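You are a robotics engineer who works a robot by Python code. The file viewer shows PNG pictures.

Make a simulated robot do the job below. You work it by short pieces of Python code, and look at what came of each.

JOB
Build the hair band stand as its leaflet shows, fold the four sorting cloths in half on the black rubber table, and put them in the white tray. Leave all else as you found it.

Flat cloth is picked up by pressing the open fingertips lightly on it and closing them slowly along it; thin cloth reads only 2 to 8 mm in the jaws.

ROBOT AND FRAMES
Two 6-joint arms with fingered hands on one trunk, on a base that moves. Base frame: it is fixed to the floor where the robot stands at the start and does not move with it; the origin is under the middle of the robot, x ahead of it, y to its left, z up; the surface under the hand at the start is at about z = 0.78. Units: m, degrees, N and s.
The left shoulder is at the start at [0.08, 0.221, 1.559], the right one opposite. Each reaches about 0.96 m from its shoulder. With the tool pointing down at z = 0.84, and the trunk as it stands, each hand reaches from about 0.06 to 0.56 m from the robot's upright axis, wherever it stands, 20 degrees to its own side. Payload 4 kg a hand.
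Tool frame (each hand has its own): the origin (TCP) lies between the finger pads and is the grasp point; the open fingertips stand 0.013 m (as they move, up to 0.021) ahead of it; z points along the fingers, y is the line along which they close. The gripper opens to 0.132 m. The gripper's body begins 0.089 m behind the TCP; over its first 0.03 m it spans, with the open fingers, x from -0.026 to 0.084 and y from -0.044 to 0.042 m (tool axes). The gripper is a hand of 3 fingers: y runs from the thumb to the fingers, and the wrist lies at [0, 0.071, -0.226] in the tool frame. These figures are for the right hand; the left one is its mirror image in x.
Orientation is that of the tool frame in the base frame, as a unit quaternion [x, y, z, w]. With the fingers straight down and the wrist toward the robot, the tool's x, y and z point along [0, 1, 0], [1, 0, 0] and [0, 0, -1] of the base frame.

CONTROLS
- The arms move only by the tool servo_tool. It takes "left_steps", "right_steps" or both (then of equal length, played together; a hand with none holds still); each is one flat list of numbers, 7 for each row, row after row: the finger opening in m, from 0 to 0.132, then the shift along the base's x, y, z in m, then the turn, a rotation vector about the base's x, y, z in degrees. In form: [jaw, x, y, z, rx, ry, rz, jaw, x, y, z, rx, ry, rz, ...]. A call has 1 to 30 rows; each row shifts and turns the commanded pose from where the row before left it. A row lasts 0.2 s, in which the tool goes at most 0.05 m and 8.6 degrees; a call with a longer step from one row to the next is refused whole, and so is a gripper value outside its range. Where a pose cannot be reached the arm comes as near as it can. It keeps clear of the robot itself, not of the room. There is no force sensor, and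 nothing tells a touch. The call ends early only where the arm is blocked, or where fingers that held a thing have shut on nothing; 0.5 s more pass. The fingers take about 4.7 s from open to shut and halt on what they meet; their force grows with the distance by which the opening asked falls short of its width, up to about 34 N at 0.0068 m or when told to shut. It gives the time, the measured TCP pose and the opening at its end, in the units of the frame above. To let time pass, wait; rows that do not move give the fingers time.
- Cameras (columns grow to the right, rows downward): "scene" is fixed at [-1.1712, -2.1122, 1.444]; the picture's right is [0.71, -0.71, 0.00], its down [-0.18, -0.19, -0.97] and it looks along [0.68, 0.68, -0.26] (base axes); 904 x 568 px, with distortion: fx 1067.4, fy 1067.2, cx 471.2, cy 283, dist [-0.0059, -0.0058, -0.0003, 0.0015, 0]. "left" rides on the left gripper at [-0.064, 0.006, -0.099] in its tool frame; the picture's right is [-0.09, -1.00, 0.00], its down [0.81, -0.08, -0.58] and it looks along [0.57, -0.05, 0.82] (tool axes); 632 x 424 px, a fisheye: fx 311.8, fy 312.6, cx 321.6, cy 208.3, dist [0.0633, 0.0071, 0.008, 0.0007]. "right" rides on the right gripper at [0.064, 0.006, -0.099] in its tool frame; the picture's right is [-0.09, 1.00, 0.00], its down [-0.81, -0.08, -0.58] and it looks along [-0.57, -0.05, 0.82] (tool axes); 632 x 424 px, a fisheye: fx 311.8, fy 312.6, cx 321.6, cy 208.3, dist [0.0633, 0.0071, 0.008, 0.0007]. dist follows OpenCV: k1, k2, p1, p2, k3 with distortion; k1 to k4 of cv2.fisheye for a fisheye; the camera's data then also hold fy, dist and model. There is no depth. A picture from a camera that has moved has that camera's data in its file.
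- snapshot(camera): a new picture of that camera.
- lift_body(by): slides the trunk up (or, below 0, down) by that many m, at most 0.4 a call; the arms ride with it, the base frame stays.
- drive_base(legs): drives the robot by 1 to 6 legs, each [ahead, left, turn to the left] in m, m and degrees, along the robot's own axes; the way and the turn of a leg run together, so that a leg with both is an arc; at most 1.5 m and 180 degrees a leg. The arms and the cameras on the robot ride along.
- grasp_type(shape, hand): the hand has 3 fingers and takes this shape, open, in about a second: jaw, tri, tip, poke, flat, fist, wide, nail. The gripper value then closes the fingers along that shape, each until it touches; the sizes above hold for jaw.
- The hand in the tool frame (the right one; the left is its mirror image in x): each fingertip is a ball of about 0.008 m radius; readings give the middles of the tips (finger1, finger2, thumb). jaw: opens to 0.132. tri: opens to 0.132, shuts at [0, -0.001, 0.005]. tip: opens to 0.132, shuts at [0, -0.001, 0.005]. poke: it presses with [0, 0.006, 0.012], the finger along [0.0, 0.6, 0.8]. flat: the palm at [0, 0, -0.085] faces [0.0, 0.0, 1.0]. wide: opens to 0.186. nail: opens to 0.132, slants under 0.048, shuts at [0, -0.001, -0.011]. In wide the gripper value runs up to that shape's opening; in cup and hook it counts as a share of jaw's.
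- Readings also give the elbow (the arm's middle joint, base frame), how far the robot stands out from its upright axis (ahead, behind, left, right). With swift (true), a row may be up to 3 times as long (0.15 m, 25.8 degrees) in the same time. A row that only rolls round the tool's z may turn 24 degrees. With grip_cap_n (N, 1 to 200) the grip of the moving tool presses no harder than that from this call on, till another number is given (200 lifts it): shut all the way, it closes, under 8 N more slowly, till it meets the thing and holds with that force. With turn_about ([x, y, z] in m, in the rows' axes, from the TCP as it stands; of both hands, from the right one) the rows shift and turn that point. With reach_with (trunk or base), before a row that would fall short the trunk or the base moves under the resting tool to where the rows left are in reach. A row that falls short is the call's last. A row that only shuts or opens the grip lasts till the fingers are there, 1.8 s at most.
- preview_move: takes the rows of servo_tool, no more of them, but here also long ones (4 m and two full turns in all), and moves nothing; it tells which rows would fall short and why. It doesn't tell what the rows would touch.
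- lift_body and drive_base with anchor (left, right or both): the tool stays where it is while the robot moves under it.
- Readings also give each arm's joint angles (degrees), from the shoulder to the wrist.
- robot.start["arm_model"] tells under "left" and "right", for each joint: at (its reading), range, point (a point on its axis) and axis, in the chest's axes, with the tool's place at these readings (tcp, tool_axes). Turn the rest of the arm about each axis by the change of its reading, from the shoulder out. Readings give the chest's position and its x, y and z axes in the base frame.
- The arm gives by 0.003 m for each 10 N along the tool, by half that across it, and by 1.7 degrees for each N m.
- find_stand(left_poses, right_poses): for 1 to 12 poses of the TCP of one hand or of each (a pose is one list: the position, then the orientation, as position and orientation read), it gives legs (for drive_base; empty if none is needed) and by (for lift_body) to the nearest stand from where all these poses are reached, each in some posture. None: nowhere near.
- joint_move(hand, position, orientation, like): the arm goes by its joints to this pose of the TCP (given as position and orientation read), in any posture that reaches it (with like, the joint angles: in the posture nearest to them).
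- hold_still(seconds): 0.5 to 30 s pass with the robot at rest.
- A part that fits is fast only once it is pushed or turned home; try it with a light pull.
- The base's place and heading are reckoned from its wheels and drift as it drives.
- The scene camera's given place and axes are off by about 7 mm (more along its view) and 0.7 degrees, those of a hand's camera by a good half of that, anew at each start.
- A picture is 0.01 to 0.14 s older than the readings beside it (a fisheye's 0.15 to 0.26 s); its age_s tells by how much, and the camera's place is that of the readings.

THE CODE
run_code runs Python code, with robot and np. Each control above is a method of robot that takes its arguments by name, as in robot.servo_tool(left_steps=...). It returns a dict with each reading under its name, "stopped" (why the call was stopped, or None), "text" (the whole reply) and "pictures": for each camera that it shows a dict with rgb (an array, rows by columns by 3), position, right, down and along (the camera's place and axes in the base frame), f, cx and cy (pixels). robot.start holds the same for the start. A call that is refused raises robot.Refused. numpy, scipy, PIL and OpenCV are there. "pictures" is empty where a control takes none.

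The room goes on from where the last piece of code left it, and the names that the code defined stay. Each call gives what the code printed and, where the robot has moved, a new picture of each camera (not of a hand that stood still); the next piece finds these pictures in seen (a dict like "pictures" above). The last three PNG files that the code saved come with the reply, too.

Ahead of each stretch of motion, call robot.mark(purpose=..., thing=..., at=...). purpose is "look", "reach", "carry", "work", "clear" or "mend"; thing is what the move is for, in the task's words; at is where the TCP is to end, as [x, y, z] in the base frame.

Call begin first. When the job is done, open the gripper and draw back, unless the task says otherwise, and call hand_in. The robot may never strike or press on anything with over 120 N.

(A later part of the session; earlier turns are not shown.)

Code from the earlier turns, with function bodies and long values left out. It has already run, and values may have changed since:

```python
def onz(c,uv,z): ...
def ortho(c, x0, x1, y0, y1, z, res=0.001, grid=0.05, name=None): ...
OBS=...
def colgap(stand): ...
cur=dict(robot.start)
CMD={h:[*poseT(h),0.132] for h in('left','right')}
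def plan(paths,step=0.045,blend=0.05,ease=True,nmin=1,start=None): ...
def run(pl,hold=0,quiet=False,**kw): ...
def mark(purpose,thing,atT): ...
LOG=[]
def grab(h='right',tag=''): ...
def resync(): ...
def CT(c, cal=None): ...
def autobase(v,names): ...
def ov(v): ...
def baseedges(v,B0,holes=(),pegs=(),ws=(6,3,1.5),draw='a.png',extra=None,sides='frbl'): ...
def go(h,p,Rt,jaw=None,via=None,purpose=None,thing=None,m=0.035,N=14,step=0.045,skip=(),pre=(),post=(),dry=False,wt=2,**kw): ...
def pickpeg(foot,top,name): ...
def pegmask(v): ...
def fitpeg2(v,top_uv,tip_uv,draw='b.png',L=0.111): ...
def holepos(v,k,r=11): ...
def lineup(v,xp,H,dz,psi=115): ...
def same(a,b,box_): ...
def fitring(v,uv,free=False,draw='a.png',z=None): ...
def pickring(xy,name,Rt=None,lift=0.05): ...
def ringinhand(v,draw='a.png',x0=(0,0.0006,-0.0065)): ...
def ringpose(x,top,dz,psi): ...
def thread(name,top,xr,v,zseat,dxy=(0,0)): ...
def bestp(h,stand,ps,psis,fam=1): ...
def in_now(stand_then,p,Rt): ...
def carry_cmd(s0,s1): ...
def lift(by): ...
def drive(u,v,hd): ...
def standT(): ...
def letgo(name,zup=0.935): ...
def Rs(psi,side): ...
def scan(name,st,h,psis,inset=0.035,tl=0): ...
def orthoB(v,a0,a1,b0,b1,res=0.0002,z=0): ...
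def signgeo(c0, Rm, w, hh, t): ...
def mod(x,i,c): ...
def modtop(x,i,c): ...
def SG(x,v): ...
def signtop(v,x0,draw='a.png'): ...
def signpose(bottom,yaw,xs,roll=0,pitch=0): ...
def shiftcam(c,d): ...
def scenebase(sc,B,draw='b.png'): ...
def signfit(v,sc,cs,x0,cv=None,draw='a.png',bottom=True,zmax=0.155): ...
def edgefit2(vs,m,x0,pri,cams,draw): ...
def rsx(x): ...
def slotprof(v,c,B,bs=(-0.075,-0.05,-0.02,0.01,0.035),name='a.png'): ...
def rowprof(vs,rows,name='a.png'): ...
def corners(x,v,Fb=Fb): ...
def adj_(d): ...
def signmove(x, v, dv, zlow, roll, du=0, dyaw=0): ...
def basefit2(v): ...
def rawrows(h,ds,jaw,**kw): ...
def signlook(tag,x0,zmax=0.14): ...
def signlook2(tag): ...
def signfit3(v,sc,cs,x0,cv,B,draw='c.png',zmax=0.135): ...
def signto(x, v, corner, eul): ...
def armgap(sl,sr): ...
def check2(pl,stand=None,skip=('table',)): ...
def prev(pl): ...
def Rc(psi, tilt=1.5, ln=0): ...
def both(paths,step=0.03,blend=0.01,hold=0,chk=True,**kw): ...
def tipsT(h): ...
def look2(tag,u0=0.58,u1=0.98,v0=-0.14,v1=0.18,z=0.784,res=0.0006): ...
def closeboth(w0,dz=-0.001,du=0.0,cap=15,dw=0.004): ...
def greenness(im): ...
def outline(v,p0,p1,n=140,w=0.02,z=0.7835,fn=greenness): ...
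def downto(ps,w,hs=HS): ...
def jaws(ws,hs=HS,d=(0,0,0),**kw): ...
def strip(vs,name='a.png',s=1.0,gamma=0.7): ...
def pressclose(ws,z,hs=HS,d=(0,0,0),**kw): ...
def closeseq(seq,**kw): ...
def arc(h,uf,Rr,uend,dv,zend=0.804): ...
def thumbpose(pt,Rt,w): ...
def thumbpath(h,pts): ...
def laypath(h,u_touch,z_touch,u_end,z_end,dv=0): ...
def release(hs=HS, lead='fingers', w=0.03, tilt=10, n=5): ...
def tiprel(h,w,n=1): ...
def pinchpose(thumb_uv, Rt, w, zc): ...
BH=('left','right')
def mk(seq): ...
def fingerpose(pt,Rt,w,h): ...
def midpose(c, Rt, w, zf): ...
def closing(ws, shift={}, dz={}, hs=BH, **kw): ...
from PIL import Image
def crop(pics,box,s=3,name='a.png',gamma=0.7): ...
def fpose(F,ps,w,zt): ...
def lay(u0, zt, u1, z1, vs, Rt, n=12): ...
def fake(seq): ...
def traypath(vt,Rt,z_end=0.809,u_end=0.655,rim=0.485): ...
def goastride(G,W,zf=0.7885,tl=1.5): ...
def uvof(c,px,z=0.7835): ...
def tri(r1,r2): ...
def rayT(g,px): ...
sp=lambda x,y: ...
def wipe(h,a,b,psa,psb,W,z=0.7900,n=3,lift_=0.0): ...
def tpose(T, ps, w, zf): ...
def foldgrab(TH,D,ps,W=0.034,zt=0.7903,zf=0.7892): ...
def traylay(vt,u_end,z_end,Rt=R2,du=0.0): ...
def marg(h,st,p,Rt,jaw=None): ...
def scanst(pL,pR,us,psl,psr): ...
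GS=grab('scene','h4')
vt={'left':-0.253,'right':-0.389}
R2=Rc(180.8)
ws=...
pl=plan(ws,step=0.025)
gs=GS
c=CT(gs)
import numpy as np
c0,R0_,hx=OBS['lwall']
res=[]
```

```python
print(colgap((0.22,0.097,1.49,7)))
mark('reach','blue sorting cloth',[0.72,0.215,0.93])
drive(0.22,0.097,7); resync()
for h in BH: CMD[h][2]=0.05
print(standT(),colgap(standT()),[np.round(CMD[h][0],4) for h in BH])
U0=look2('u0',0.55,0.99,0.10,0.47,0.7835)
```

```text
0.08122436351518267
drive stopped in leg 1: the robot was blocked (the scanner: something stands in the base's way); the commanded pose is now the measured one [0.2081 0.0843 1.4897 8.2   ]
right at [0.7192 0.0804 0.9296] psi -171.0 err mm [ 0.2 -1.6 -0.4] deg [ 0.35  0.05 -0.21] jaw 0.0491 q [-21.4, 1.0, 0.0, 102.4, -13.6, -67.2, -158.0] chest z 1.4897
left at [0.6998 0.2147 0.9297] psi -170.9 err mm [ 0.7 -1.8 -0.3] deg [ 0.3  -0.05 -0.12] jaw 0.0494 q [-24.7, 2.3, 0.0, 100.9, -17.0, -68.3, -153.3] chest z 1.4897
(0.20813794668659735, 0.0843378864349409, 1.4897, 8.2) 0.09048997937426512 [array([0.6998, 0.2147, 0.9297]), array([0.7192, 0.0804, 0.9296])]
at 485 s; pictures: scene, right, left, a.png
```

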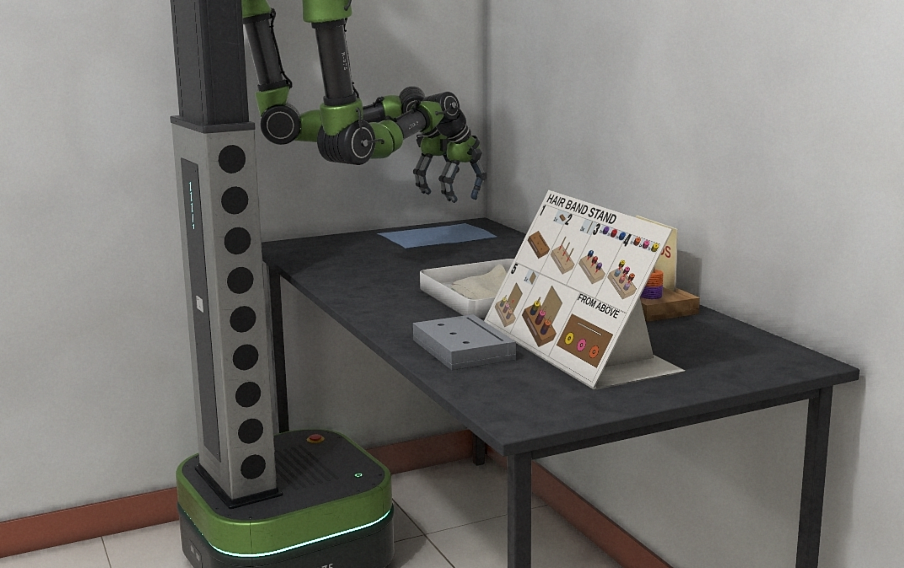

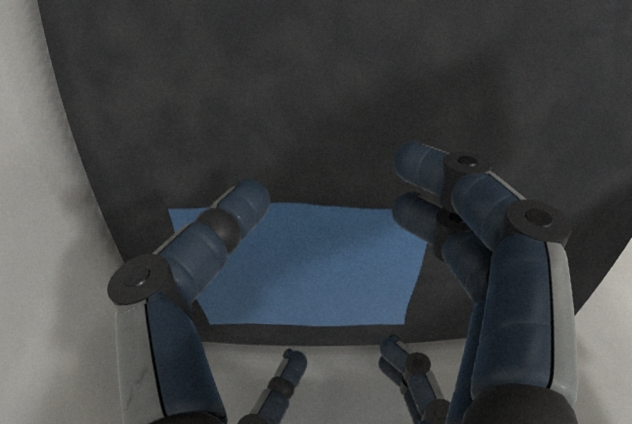

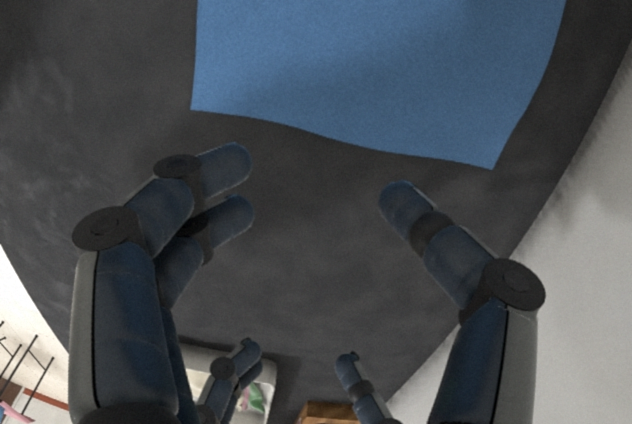

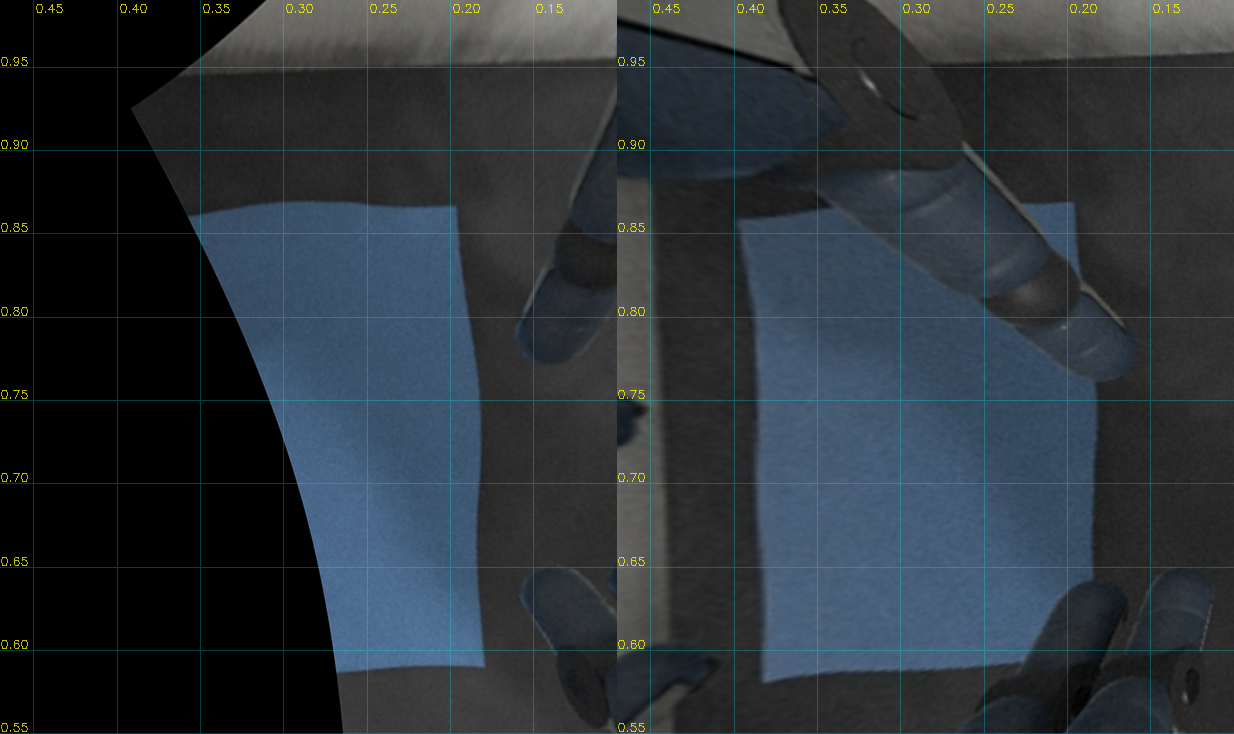

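```python
OBS['lwall']=(np.array([c0[0],0.973,c0[2]]),R0_,hx)
cw=OBS['wall']; OBS['wall']=(np.array([1.478,cw[0][1],cw[0][2]]),cw[1],cw[2])
st=standT()
for psl in (191,194,197):
    for p in ((0.72,0.349,0.795),(0.72,0.349,0.84),(0.745,0.31,0.90)):
        a=marg('left',st,p,Rc(psl)); b=marg('right',st,np.array(p)-[-0.008,0.138,0],Rc(185))
        print(psl,p,round(a[0],1),round(a[1]['lwall'],3),round(a[1]['col'],3),'|',round(b[0],1),round(b[1]['col'],3),round(b[2]['d'],3),round(armgap(a[2],b[2]),3))
```

```text
191 (0.72, 0.349, 0.795) 3.5 0.036 0.127 | 46.2 0.132 0.667 0.037
191 (0.72, 0.349, 0.84) 2.2 0.036 0.125 | 40.6 0.13 0.636 0.037
191 (0.745, 0.31, 0.9) 7.2 0.075 0.128 | 29.4 0.13 0.592 0.037
194 (0.72, 0.349, 0.795) 8.6 0.037 0.127 | 46.2 0.132 0.667 0.034
194 (0.72, 0.349, 0.84) 6.7 0.037 0.125 | 40.6 0.13 0.636 0.034
194 (0.745, 0.31, 0.9) 11.1 0.076 0.128 | 29.4 0.13 0.592 0.034
197 (0.72, 0.349, 0.795) 13.5 0.038 0.127 | 46.2 0.132 0.667 0.031
197 (0.72, 0.349, 0.84) 11.1 0.038 0.125 | 40.6 0.13 0.636 0.031
197 (0.745, 0.31, 0.9) 14.9 0.077 0.128 | 29.4 0.13 0.592 0.031
at 485 s; pictures: none, as the robot has not moved
```

```python
W=0.05
G={'left':((0.7165,0.349),193),'right':((0.722,0.212),184)}
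hov={h:[(midpose(G[h][0],Rc(G[h][1],2.2),W,0.7885)+[0,0,0.045],Rc(G[h][1],2.2),W)] for h in BH}
pl=plan({h:[((CMD[h][0]+hov[h][0][0])/2+[0,0.01,0.01],Rc(192.5 if h=='left' else 186),W)]+hov[h] for h in BH},step=0.03)
check2(pl); prev(pl)
mark('reach','blue sorting cloth',hov['left'][0][0]-[0,0,0.045])
run(pl,hold=1)
U1=look2('u1',0.55,0.92,0.15,0.46,0.7835)
```

```text
left 8 rows; lwall 0.036@8 joint 5.049@8 sing 50.751@8 | max dq 4.0 end [ -5.   3.   0.  84.  -8. -51. 167.]
right 8 rows; joint 14.002@0 reach 0.086@8 sing 56.836@8 | max dq 6.0 end [-36.  16.   0.  68. -28. -57. 130.]
arm gap 0.033@8
left at [0.7156 0.3494 0.8367] psi -167.3 err mm [-0.6  0.5 -0.3] deg [ 0.01 -0.17 -0.26] jaw 0.0494 q [-5.4, 3.0, 0.0, 84.7, -8.0, -50.3, -167.0] chest z 1.4897
right at [0.7221 0.2112 0.8372] psi -175.7 err mm [ 0.5 -0.8  0.2] deg [-0.26 -0.13  0.27] jaw 0.0491 q [-35.8, 15.3, 0.0, 68.9, -28.2, -56.7, -130.4] chest z 1.4897
at 488 s; pictures: scene, right, left, a.png
```

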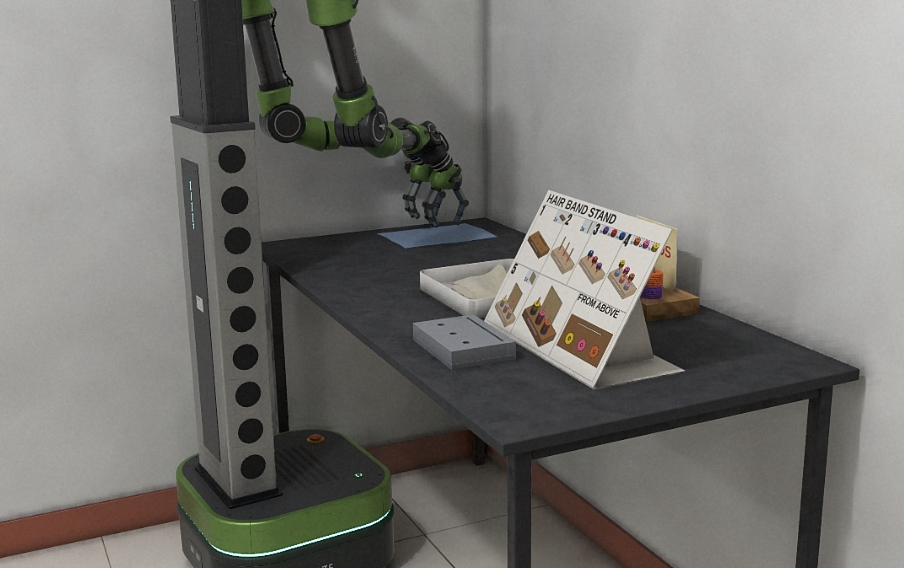

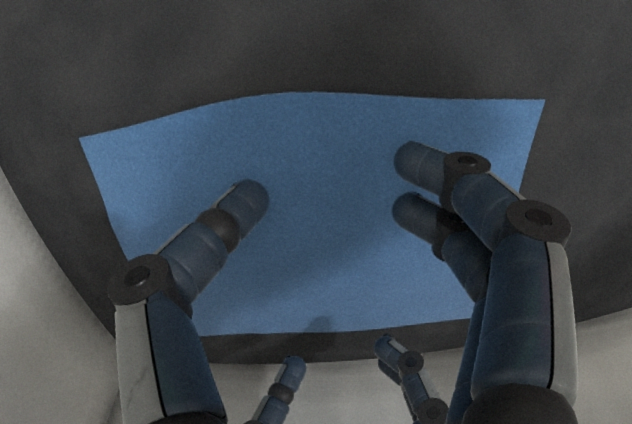

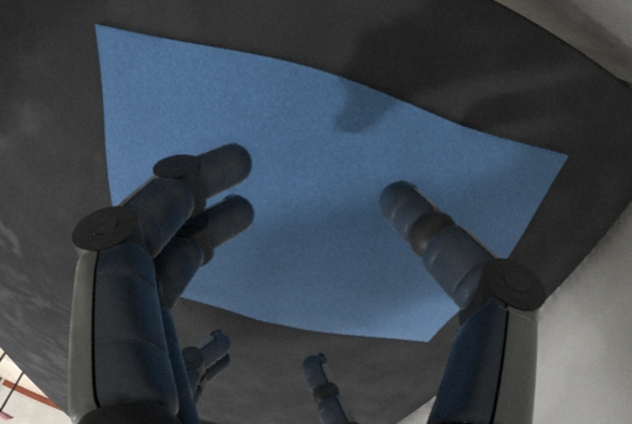

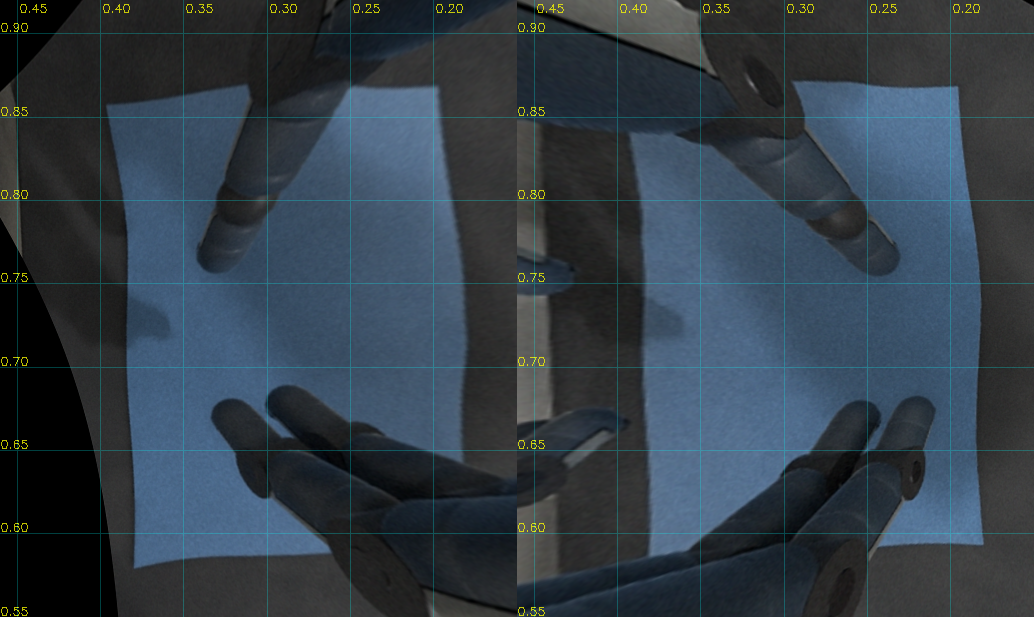

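```python
G={'left':((0.7168,0.349),193),'right':((0.7235,0.2125),184)}
seq={}
for h in BH:
    Rt=Rc(G[h][1],2.0); p0=midpose(G[h][0],Rt,W,0.7886)
    seq[h]=[(p0+[0,0,z],Rt,W) for z in (0.028,0.013,0.006,0.002,0,0)]
run(mk(seq))
closing([0.046,0.042,0.038,0.034,0.034,0.034])
U2=look2('u2',0.55,0.92,0.15,0.46,0.7835)
```

```text
left at [0.7167 0.3489 0.7947] psi -167.1 err mm [ 0.3 -0.   2.5] deg [ 0.1  -0.45 -0.1 ] jaw 0.0497 q [-5.5, 4.6, 0.0, 75.4, -9.5, -42.3, -165.0] chest z 1.4898
right at [0.7246 0.212  0.7949] psi -175.7 err mm [ 1.4 -0.4  2.7] deg [-0.18 -0.41  0.27] jaw 0.0494 q [-35.8, 18.1, 0.0, 57.3, -32.0, -48.9, -124.6] chest z 1.4898
STOPPED stopped in row 6 (left hand): the held thing left the tool; the commanded pose is now the measured one
t: 492.6
left_position: [0.7903, 0.0982, 0.7957]
left_orientation: [-0.668, 0.744, 0.012, -0.011]
left_gripper_width: 0.0368
left_shape: jaw
left_fingertips: [[-0.012, 0.026, 0.005], [0.0115, 0.0298, 0.0066], [0.0002, -0.0264, 0.0044]]
left_joint angles: [-5.4, 4.7, 0.0, 75.6, -9.1, -42.9, -165.5]
left_elbow: [0.408, 0.196, 1.119]
right_position: [0.753, -0.0342, 0.7937]
right_orientation: [-0.611, 0.791, 0.013, -0.011]
right_gripper_width: 0.0214
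right_shape: jaw
right_fingertips: [[0.0112, 0.0177, 0.0041], [-0.0118, 0.0178, 0.0042], [0.001, -0.0136, 0.0023]]
right_joint angles: [-35.7, 18.2, 0.0, 57.1, -31.6, -48.9, -124.9]
right_elbow: [0.4, -0.154, 1.146]
left joints allow a turn about the tool's z of: [0.0, -50.0]
right joints allow a turn about the tool's z of: [40.0, -30.0]
trunk travel left (down, up): [-0.742, 0.098]
robot x, y, heading: [0.2232, 0.0096, -10.7]
stands out: [0.61, 0.29, 0.3, 0.32]
chest position: [0.225, 0.0128, 1.4897]
chest axes: [[0.9829, -0.1842, -0.001], [0.1842, 0.9829, -0.0003], [0.001, 0.0001, 1.0]]
stopped in row 6 (left hand): the held thing left the tool; the commanded pose is now the measured one
[('left', 0.0368, [[0.6877, 0.3548, 0.7915], [0.6892, 0.3311, 0.7901], [0.7415, 0.3545, 0.7904]]), ('right', 0.0214, [[0.7065, 0.1991, 0.7902], [0.7047, 0.222, 0.7901], [0.737, 0.2116, 0.7909]])]
at 493 s; pictures: scene, right, left, a.png
```

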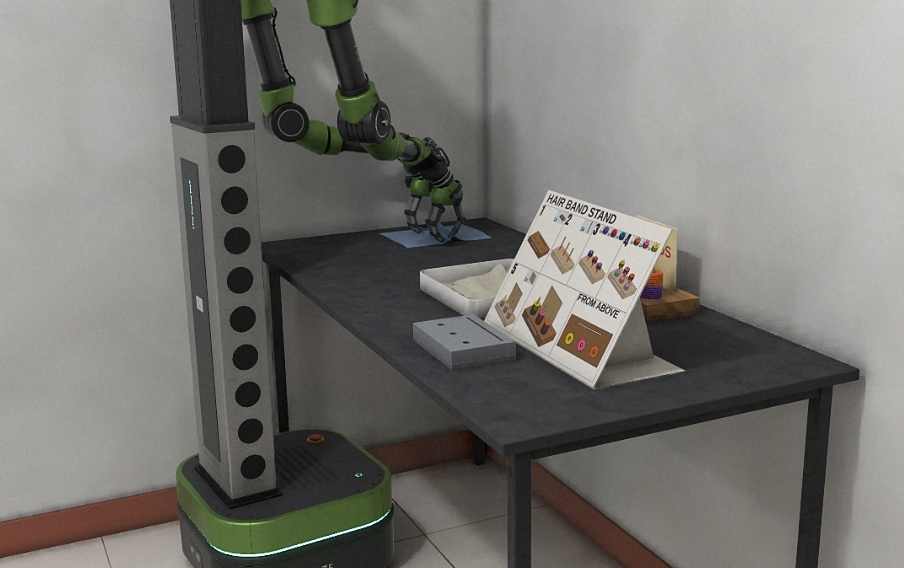

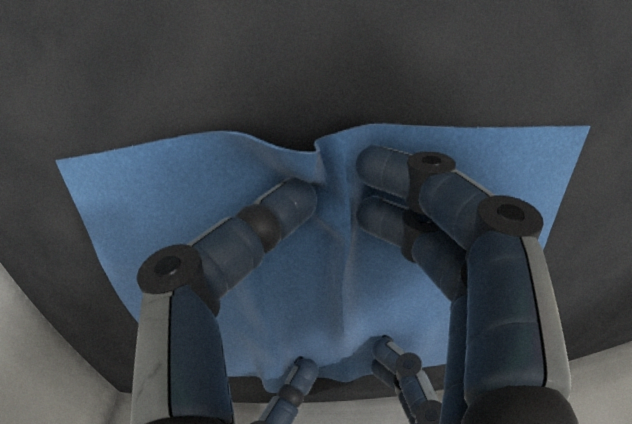

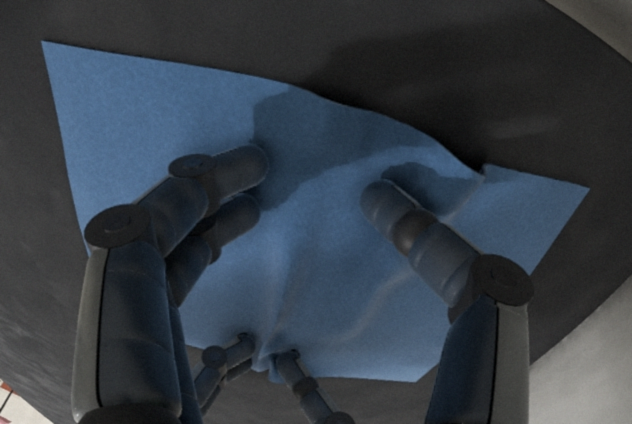

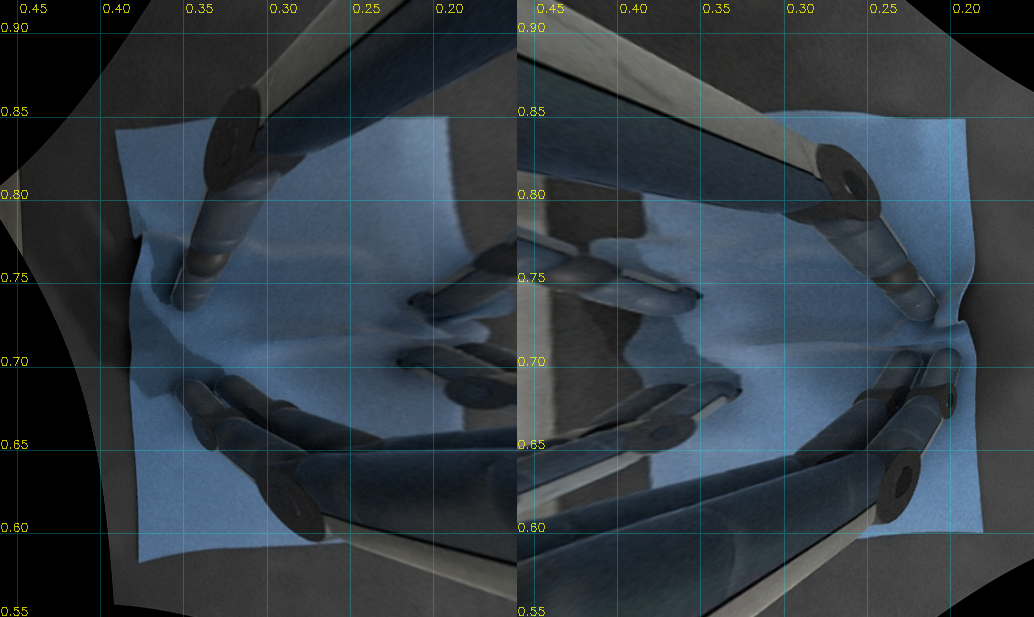

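```python
print([(np.round(CMD[h][0],4),CMD[h][2]) for h in BH])
seq={}
p,Rt,_=CMD['left']; y=Rt[:,1]*[1,1,0]
ws=[0.034,0.030,0.026,0.022,0.018,0.0145,0.0145,0.0145]
seq['left']=[(p+[0,0,-0.003]-y*0.6*(0.036-w)/2,Rt,w) for w in ws]
p,Rt,_=CMD['right']
seq['right']=[(p+[0,0,-0.0015],Rt,w) for w in [0.0214,0.0214,0.0214,0.0214,0.018,0.0145,0.0145,0.0145]]
run(mk(seq))
print([np.round(tipsT(h),4).tolist() for h in BH])
U3=look2('u3',0.55,0.92,0.15,0.46,0.7835)
crop([U3[0]['rgb'],U3[1]['rgb']],(200,80,470,260),3,'b.png',gamma=0.55)
```

```text
[(array([0.7159, 0.3489, 0.7957]), np.float64(0.034)), (array([0.7235, 0.2116, 0.7937]), np.float64(0.034))]
left at [0.7228 0.3505 0.7929] psi -167.3 err mm [0.7 0.2 0.2] deg [0. 0. 0.] jaw 0.0096 q [-5.3, 5.9, 0.0, 73.7, -9.0, -42.2, -165.6] chest z 1.4898
right at [0.7239 0.2117 0.7927] psi -175.7 err mm [0.4 0.1 0.5] deg [-0. -0. -0.] jaw 0.01 q [-35.7, 18.3, 0.0, 56.8, -31.7, -48.7, -124.8] chest z 1.4898
[[[0.711, 0.3603, 0.7903], [0.717, 0.337, 0.7899], [0.7302, 0.3523, 0.7907]], [[0.7149, 0.1997, 0.7901], [0.7128, 0.2231, 0.7901], [0.733, 0.212, 0.7899]]]
at 495 s; pictures: scene, right, left, a.png, b.png
```

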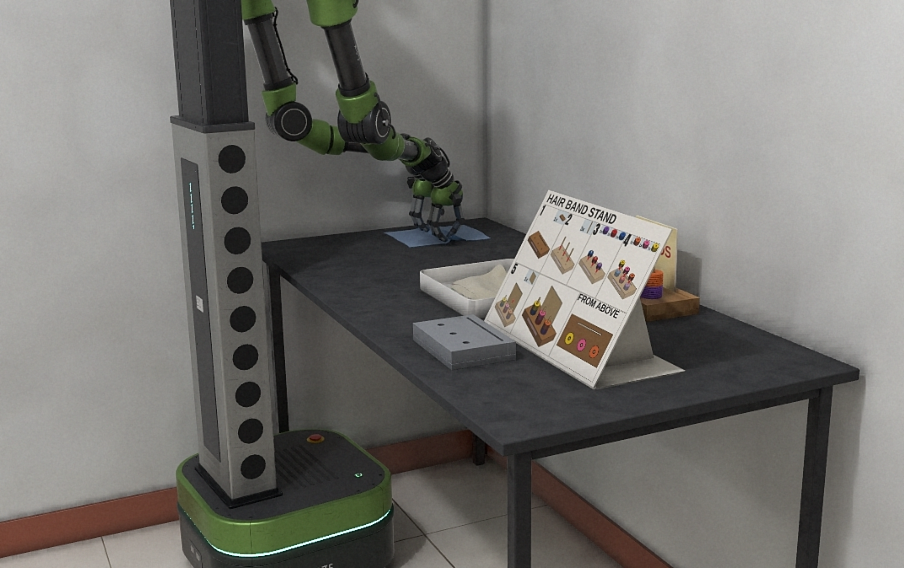

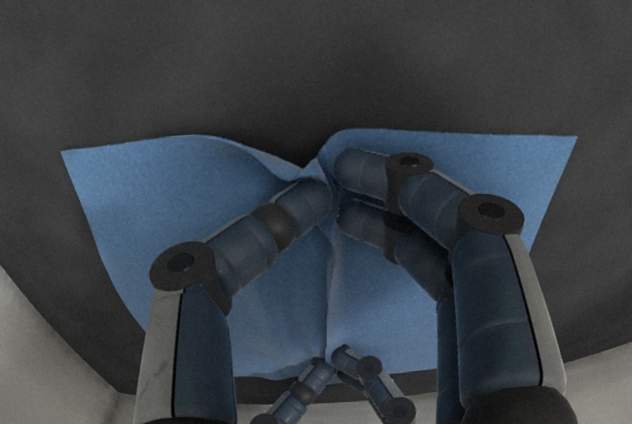

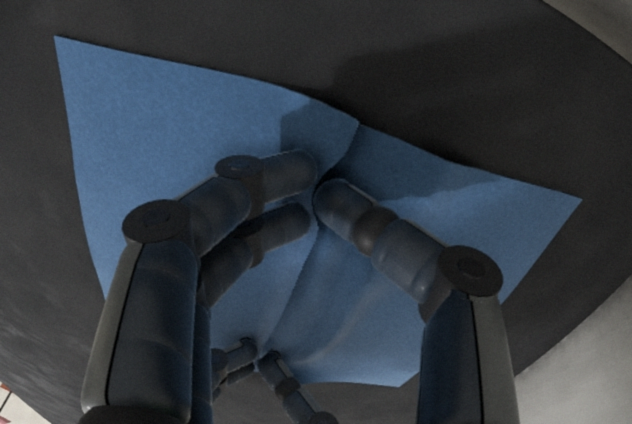

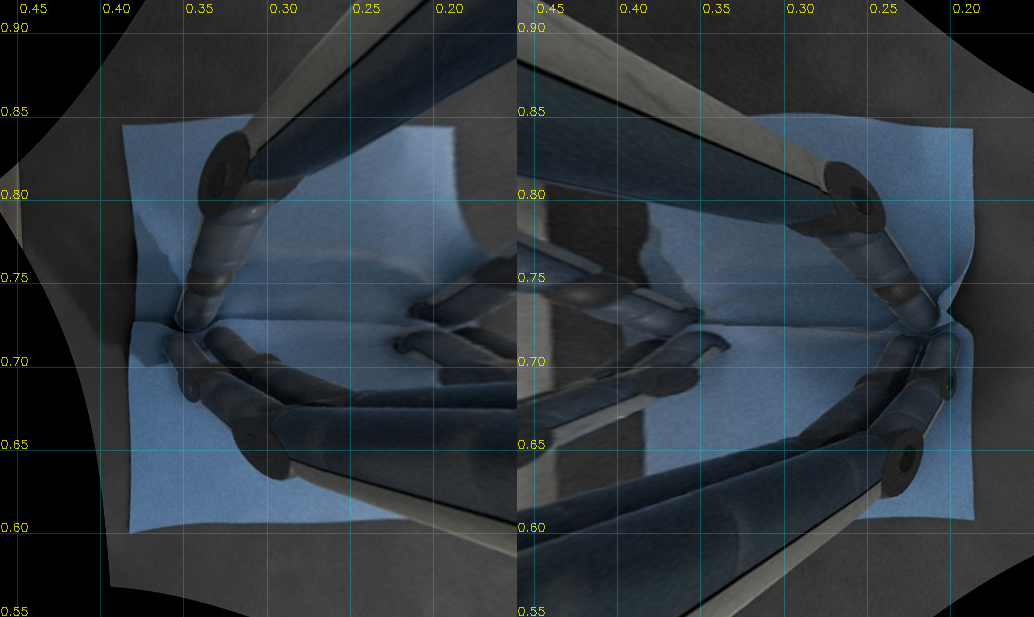

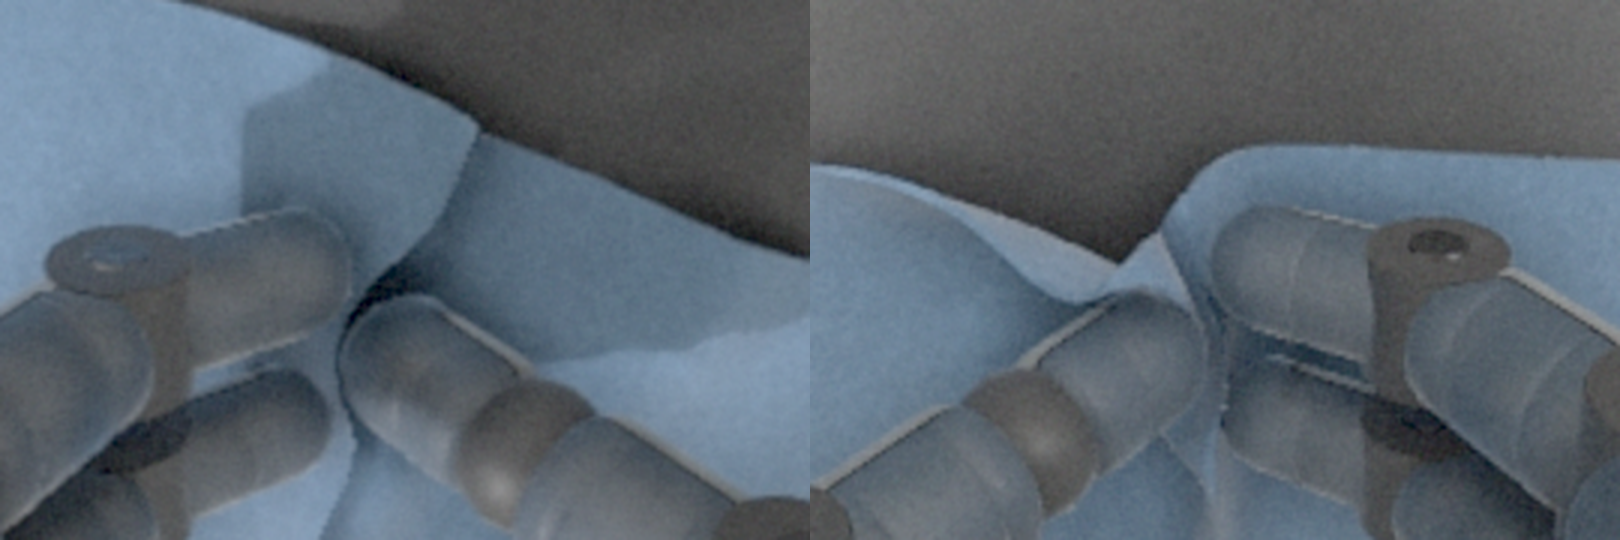

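```python
st=standT(); hd=st[3]; ex=np.array([np.cos(np.radians(hd)),np.sin(np.radians(hd)),0]); ey=np.array([-ex[1],ex[0],0]); O=np.array([st[0],st[1],0])
rb=lambda x,y,z:O+ex*x+ey*y+[0,0,z]
ys={'left':0.074,'right':-0.064}; R5=Rc(180+hd)
run(mk({h:[(CMD[h][0]+[0,0,0.001],CMD[h][1],0.0)]*2 for h in BH}),quiet=True)
print([cur[h+'_gripper_width'] for h in BH])
pl=plan({'left':[(CMD['left'][0]+[0.002,-0.003,0.03],Rc(193.5),0.0),(np.array([0.735,0.315,0.90]),Rc(192.5),0.0),(rb(0.56,0.11,0.945),Rc(189.5),0.0),(rb(0.575,ys['left'],0.948),R5,0.0)],
         'right':[(CMD['right'][0]+[0.003,-0.003,0.03],Rc(185),0.0),(np.array([0.745,0.177,0.90]),Rc(186.5),0.0),(rb(0.558,-0.028,0.945),Rc(187.5),0.0),(rb(0.575,ys['right'],0.948),R5,0.0)]},step=0.022)
check2(pl); prev(pl)
mark('work','blue sorting cloth',rb(0.575,ys['left'],0.948))
run(pl,hold=2)
GS=grab('scene','h5')
crop([GS['rgb']],(420,150,520,260),7,'a.png',gamma=0.8)
pts=[(0.57,0.93),(0.548,0.905),(0.485,0.85),(0.438,0.813),(0.408,0.802)]
pl=plan({h:[(rb(x,ys[h],z),R5,0.0) for x,z in pts] for h in BH},step=0.02); check2(pl); prev(pl)
```

```text
[0.0066, 0.0053]
left 12 rows; lwall 0.035@0 joint 6.248@0 sing 42.469@0 | max dq 4.0 end [-19.  12.   0.  92. -12. -68. 160.]
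right 12 rows; joint 13.126@12 reach 0.055@0 sing 48.784@0 | max dq 5.0 end [-20.  12.   0.  92. -13. -68. 159.]
arm gap 0.035@0
left at [0.7667 0.2401 0.9465] psi -171.7 err mm [ 0.7 -0.2 -1.5] deg [-0.16  0.09  0.15] jaw 0.005 q [-18.9, 11.5, 0.0, 92.4, -12.6, -67.4, -159.9] chest z 1.4897
right at [0.7861 0.1037 0.9471] psi -171.9 err mm [ 0.5  0.  -0.9] deg [ 0.05  0.23 -0.1 ] jaw 0.0046 q [-20.0, 12.0, 0.0, 91.8, -13.3, -67.7, -158.7] chest z 1.4897
left 13 rows; lwall 0.065@13 col 0.076@13 joint 11.831@0 sing 49.963@13 | max dq 2.0 end [-29. -11.   0.  93. -23. -50. 141.]
right 13 rows; col 0.078@13 joint 13.223@0 sing 50.761@13 | max dq 2.0 end [-31. -10.   0.  92. -24. -51. 139.]
arm gap 0.044@13
at 500 s; pictures: scene, right, left, a.png
```

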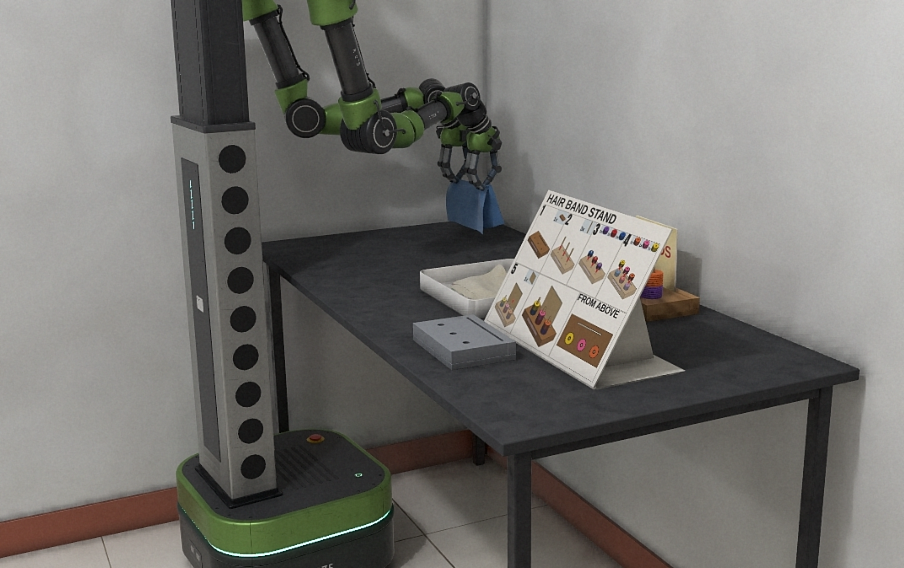

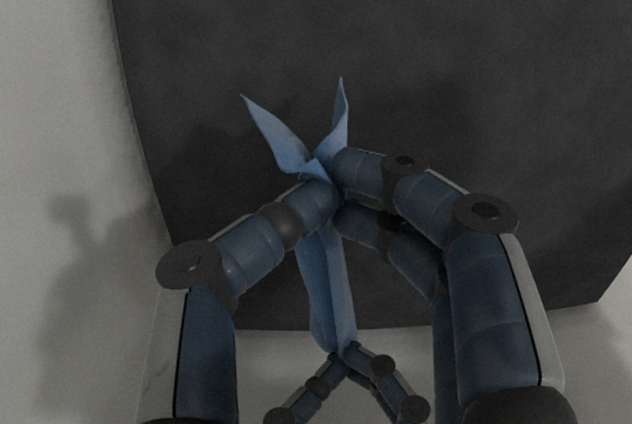

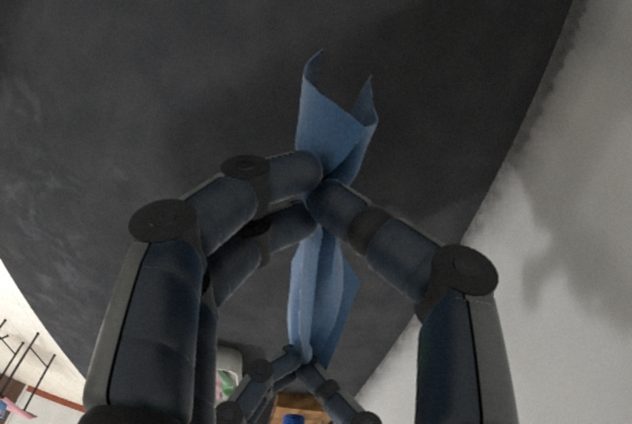

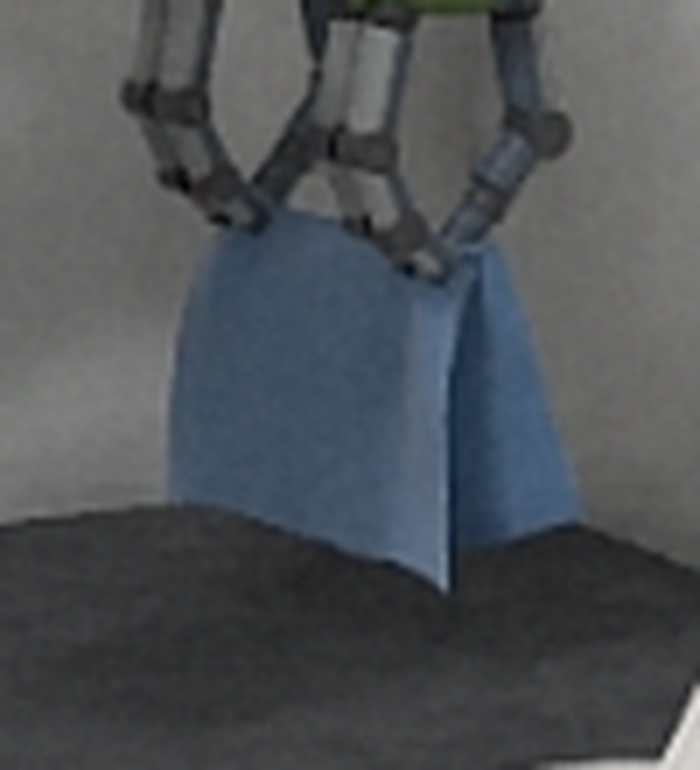

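```python
mark('work','blue sorting cloth',rb(0.408,ys['left'],0.802))
run(pl,hold=1)
mark('clear','blue sorting cloth',rb(0.405,ys['left'],0.855))
run(release(lead='fingers',w=0.026,tilt=8))
ws={h:[(CMD[h][0]-ex*0.005+[0,0,0.015],CMD[h][1],0.026),(CMD[h][0]-ex*0.003+[0,0,0.035],Rc(180+hd,4),0.03),(rb(0.405,ys[h],0.855),R5,0.034)] for h in BH}
pl=plan(ws,step=0.02); check2(pl)
run(pl,hold=2)
U4=look2('u4',0.52,0.80,0.01,0.29,0.785)
```

```text
left at [0.6016 0.2161 0.8007] psi -171.7 err mm [ 1.  -0.3 -1.3] deg [-0.22 -0.01  0.15] jaw 0.005 q [-29.1, -10.6, 0.0, 92.5, -23.5, -49.5, -140.5] chest z 1.4897
right at [0.621  0.0795 0.8011] psi -171.9 err mm [ 0.7 -0.3 -0.9] deg [ 0.05  0.23 -0.1 ] jaw 0.0046 q [-30.7, -9.9, 0.0, 92.0, -24.3, -50.5, -138.8] chest z 1.4897
left at [0.5889 0.214  0.804 ] psi -171.5 err mm [ 1.3 -0.6 -1.4] deg [ 0.16 -0.18  0.27] jaw 0.0248 q [-27.8, -8.5, 0.0, 92.3, -16.8, -57.2, -146.3] chest z 1.4897
right at [0.6079 0.0776 0.8043] psi -171.9 err mm [ 0.6 -0.4 -1.1] deg [-0.01  0.03 -0.13] jaw 0.026 q [-29.0, -7.8, 0.0, 91.8, -17.0, -57.9, -145.1] chest z 1.4897
left 5 rows; lwall 0.061@4 col 0.074@4 joint 24.670@1 sing 57.658@0 | max dq 4.0 end [-29. -13.   0. 103. -21. -58. 145.]
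right 5 rows; col 0.076@4 joint 26.646@1 sing 58.192@0 | max dq 4.0 end [-31. -12.   0. 103. -22. -59. 143.]
arm gap 0.044@2
left at [0.599  0.2151 0.8537] psi -171.7 err mm [ 1.3 -0.9 -1.3] deg [-0.03 -0.13  0.15] jaw 0.0322 q [-29.6, -12.4, 0.0, 103.0, -21.4, -57.8, -144.3] chest z 1.4897
right at [0.6183 0.0792 0.8545] psi -171.8 err mm [ 0.9 -0.2 -0.5] deg [-0.01  0.13 -0.01] jaw 0.0332 q [-31.0, -11.7, 0.0, 102.6, -22.1, -58.7, -142.7] chest z 1.4897
at 506 s; pictures: scene, right, left, a.png
```

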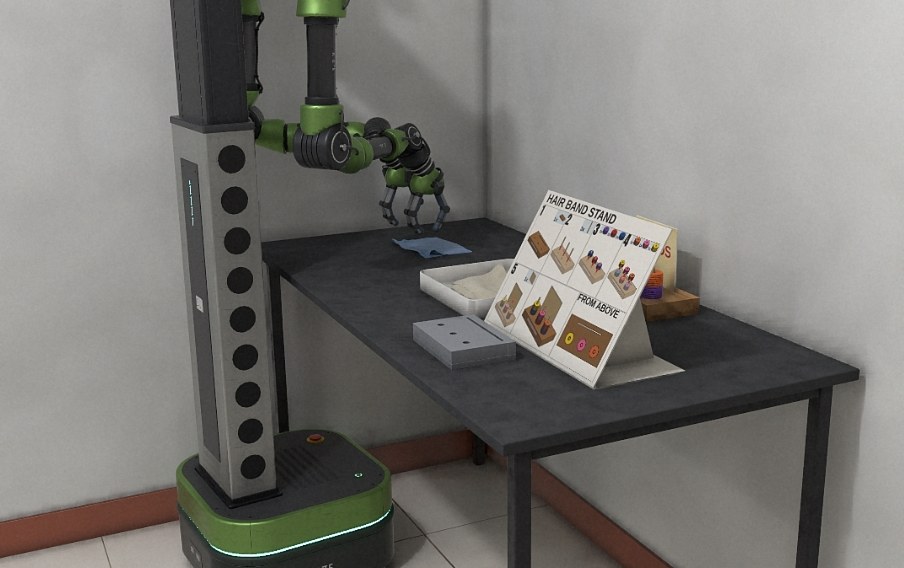

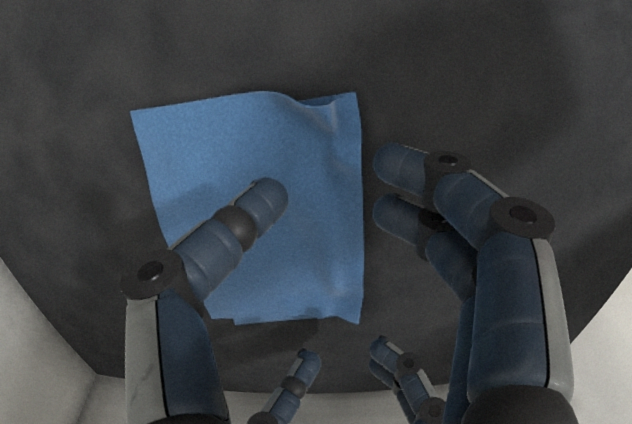

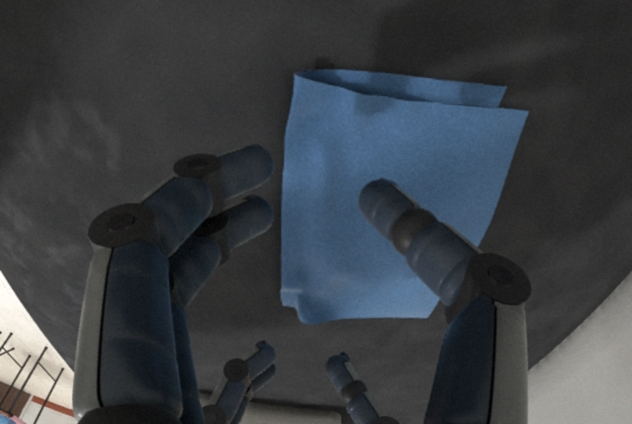

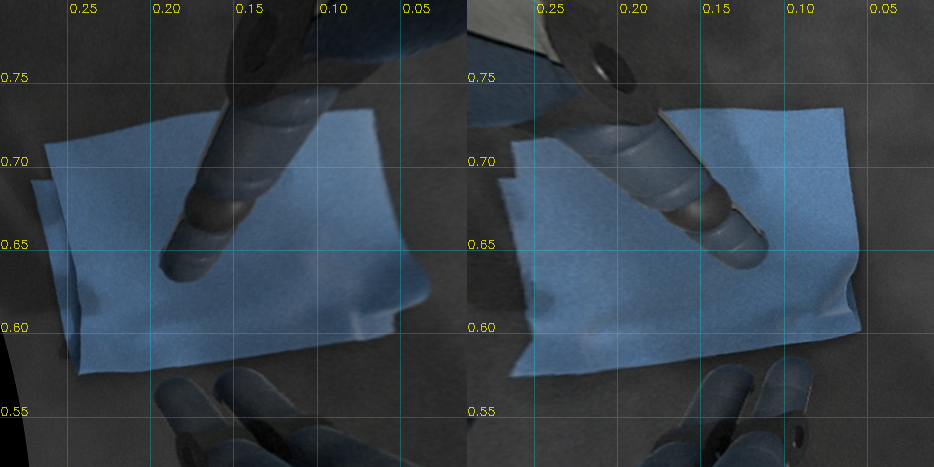

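```python
seq={}
for h,T in (('left',(0.6135,0.2235)),('right',(0.632,0.088))):
    a=tpose([T[0],T[1],0.7909],188,0.031,0.7898); c=CMD[h][0]
    seq[h]=[((c+a[0])/2*[1,1,0]+[0,0,0.832],a[1],0.031)]+[(a[0]+[0,0,z],a[1],0.031) for z in (0.018,0.007,0.002,0,0)]
pl=mk(seq); check2(pl)
mark('reach','blue sorting cloth',seq['left'][-1][0])
run(pl)
print([np.round(tipsT(h),4).tolist() for h in BH])
closing([0.027,0.023,0.019,0.0155,0.0,0.0,0.0],shift={'left':-0.25,'right':-0.25},dz={'left':-0.0005,'right':-0.0005})
U5=look2('u5',0.52,0.80,0.01,0.29,0.785)
crop([U5[0]['rgb'],U5[1]['rgb']],(200,80,470,260),3,'b.png',gamma=0.55)
```

```text
left 6 rows; lwall 0.059@2 col 0.073@2 joint 27.280@0 sing 47.498@5 | max dq 5.0 end [-30. -13.   0.  93. -25. -47. 139.]
right 6 rows; col 0.076@0 joint 29.230@0 sing 49.630@5 | max dq 4.0 end [-34. -11.   0.  92. -28. -50. 134.]
arm gap 0.043@2
left at [0.5912 0.2192 0.7957] psi -171.7 err mm [ 1.9 -0.9  0.7] deg [-0.07 -0.12  0.35] jaw 0.0305 q [-29.9, -12.6, 0.0, 93.1, -25.7, -47.4, -138.1] chest z 1.4899
right at [0.608  0.0844 0.7956] psi -171.9 err mm [ 0.3 -0.2  0.6] deg [-0.01 -0.03  0.1 ] jaw 0.0306 q [-33.5, -11.3, 0.0, 91.9, -27.9, -49.4, -133.8] chest z 1.4899
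[[[0.5654, 0.2279, 0.791], [0.5689, 0.2044, 0.7907], [0.6145, 0.2227, 0.7921]], [[0.5857, 0.0683, 0.7908], [0.584, 0.0933, 0.7893], [0.6324, 0.0879, 0.7911]]]
[('left', 0.0094, [[0.5831, 0.23, 0.791], [0.5878, 0.2058, 0.7916], [0.5996, 0.22, 0.7936]]), ('right', 0.0094, [[0.6052, 0.0718, 0.7918], [0.6027, 0.0962, 0.7914], [0.6172, 0.0854, 0.795]])]
at 510 s; pictures: scene, right, left, a.png, b.png
```

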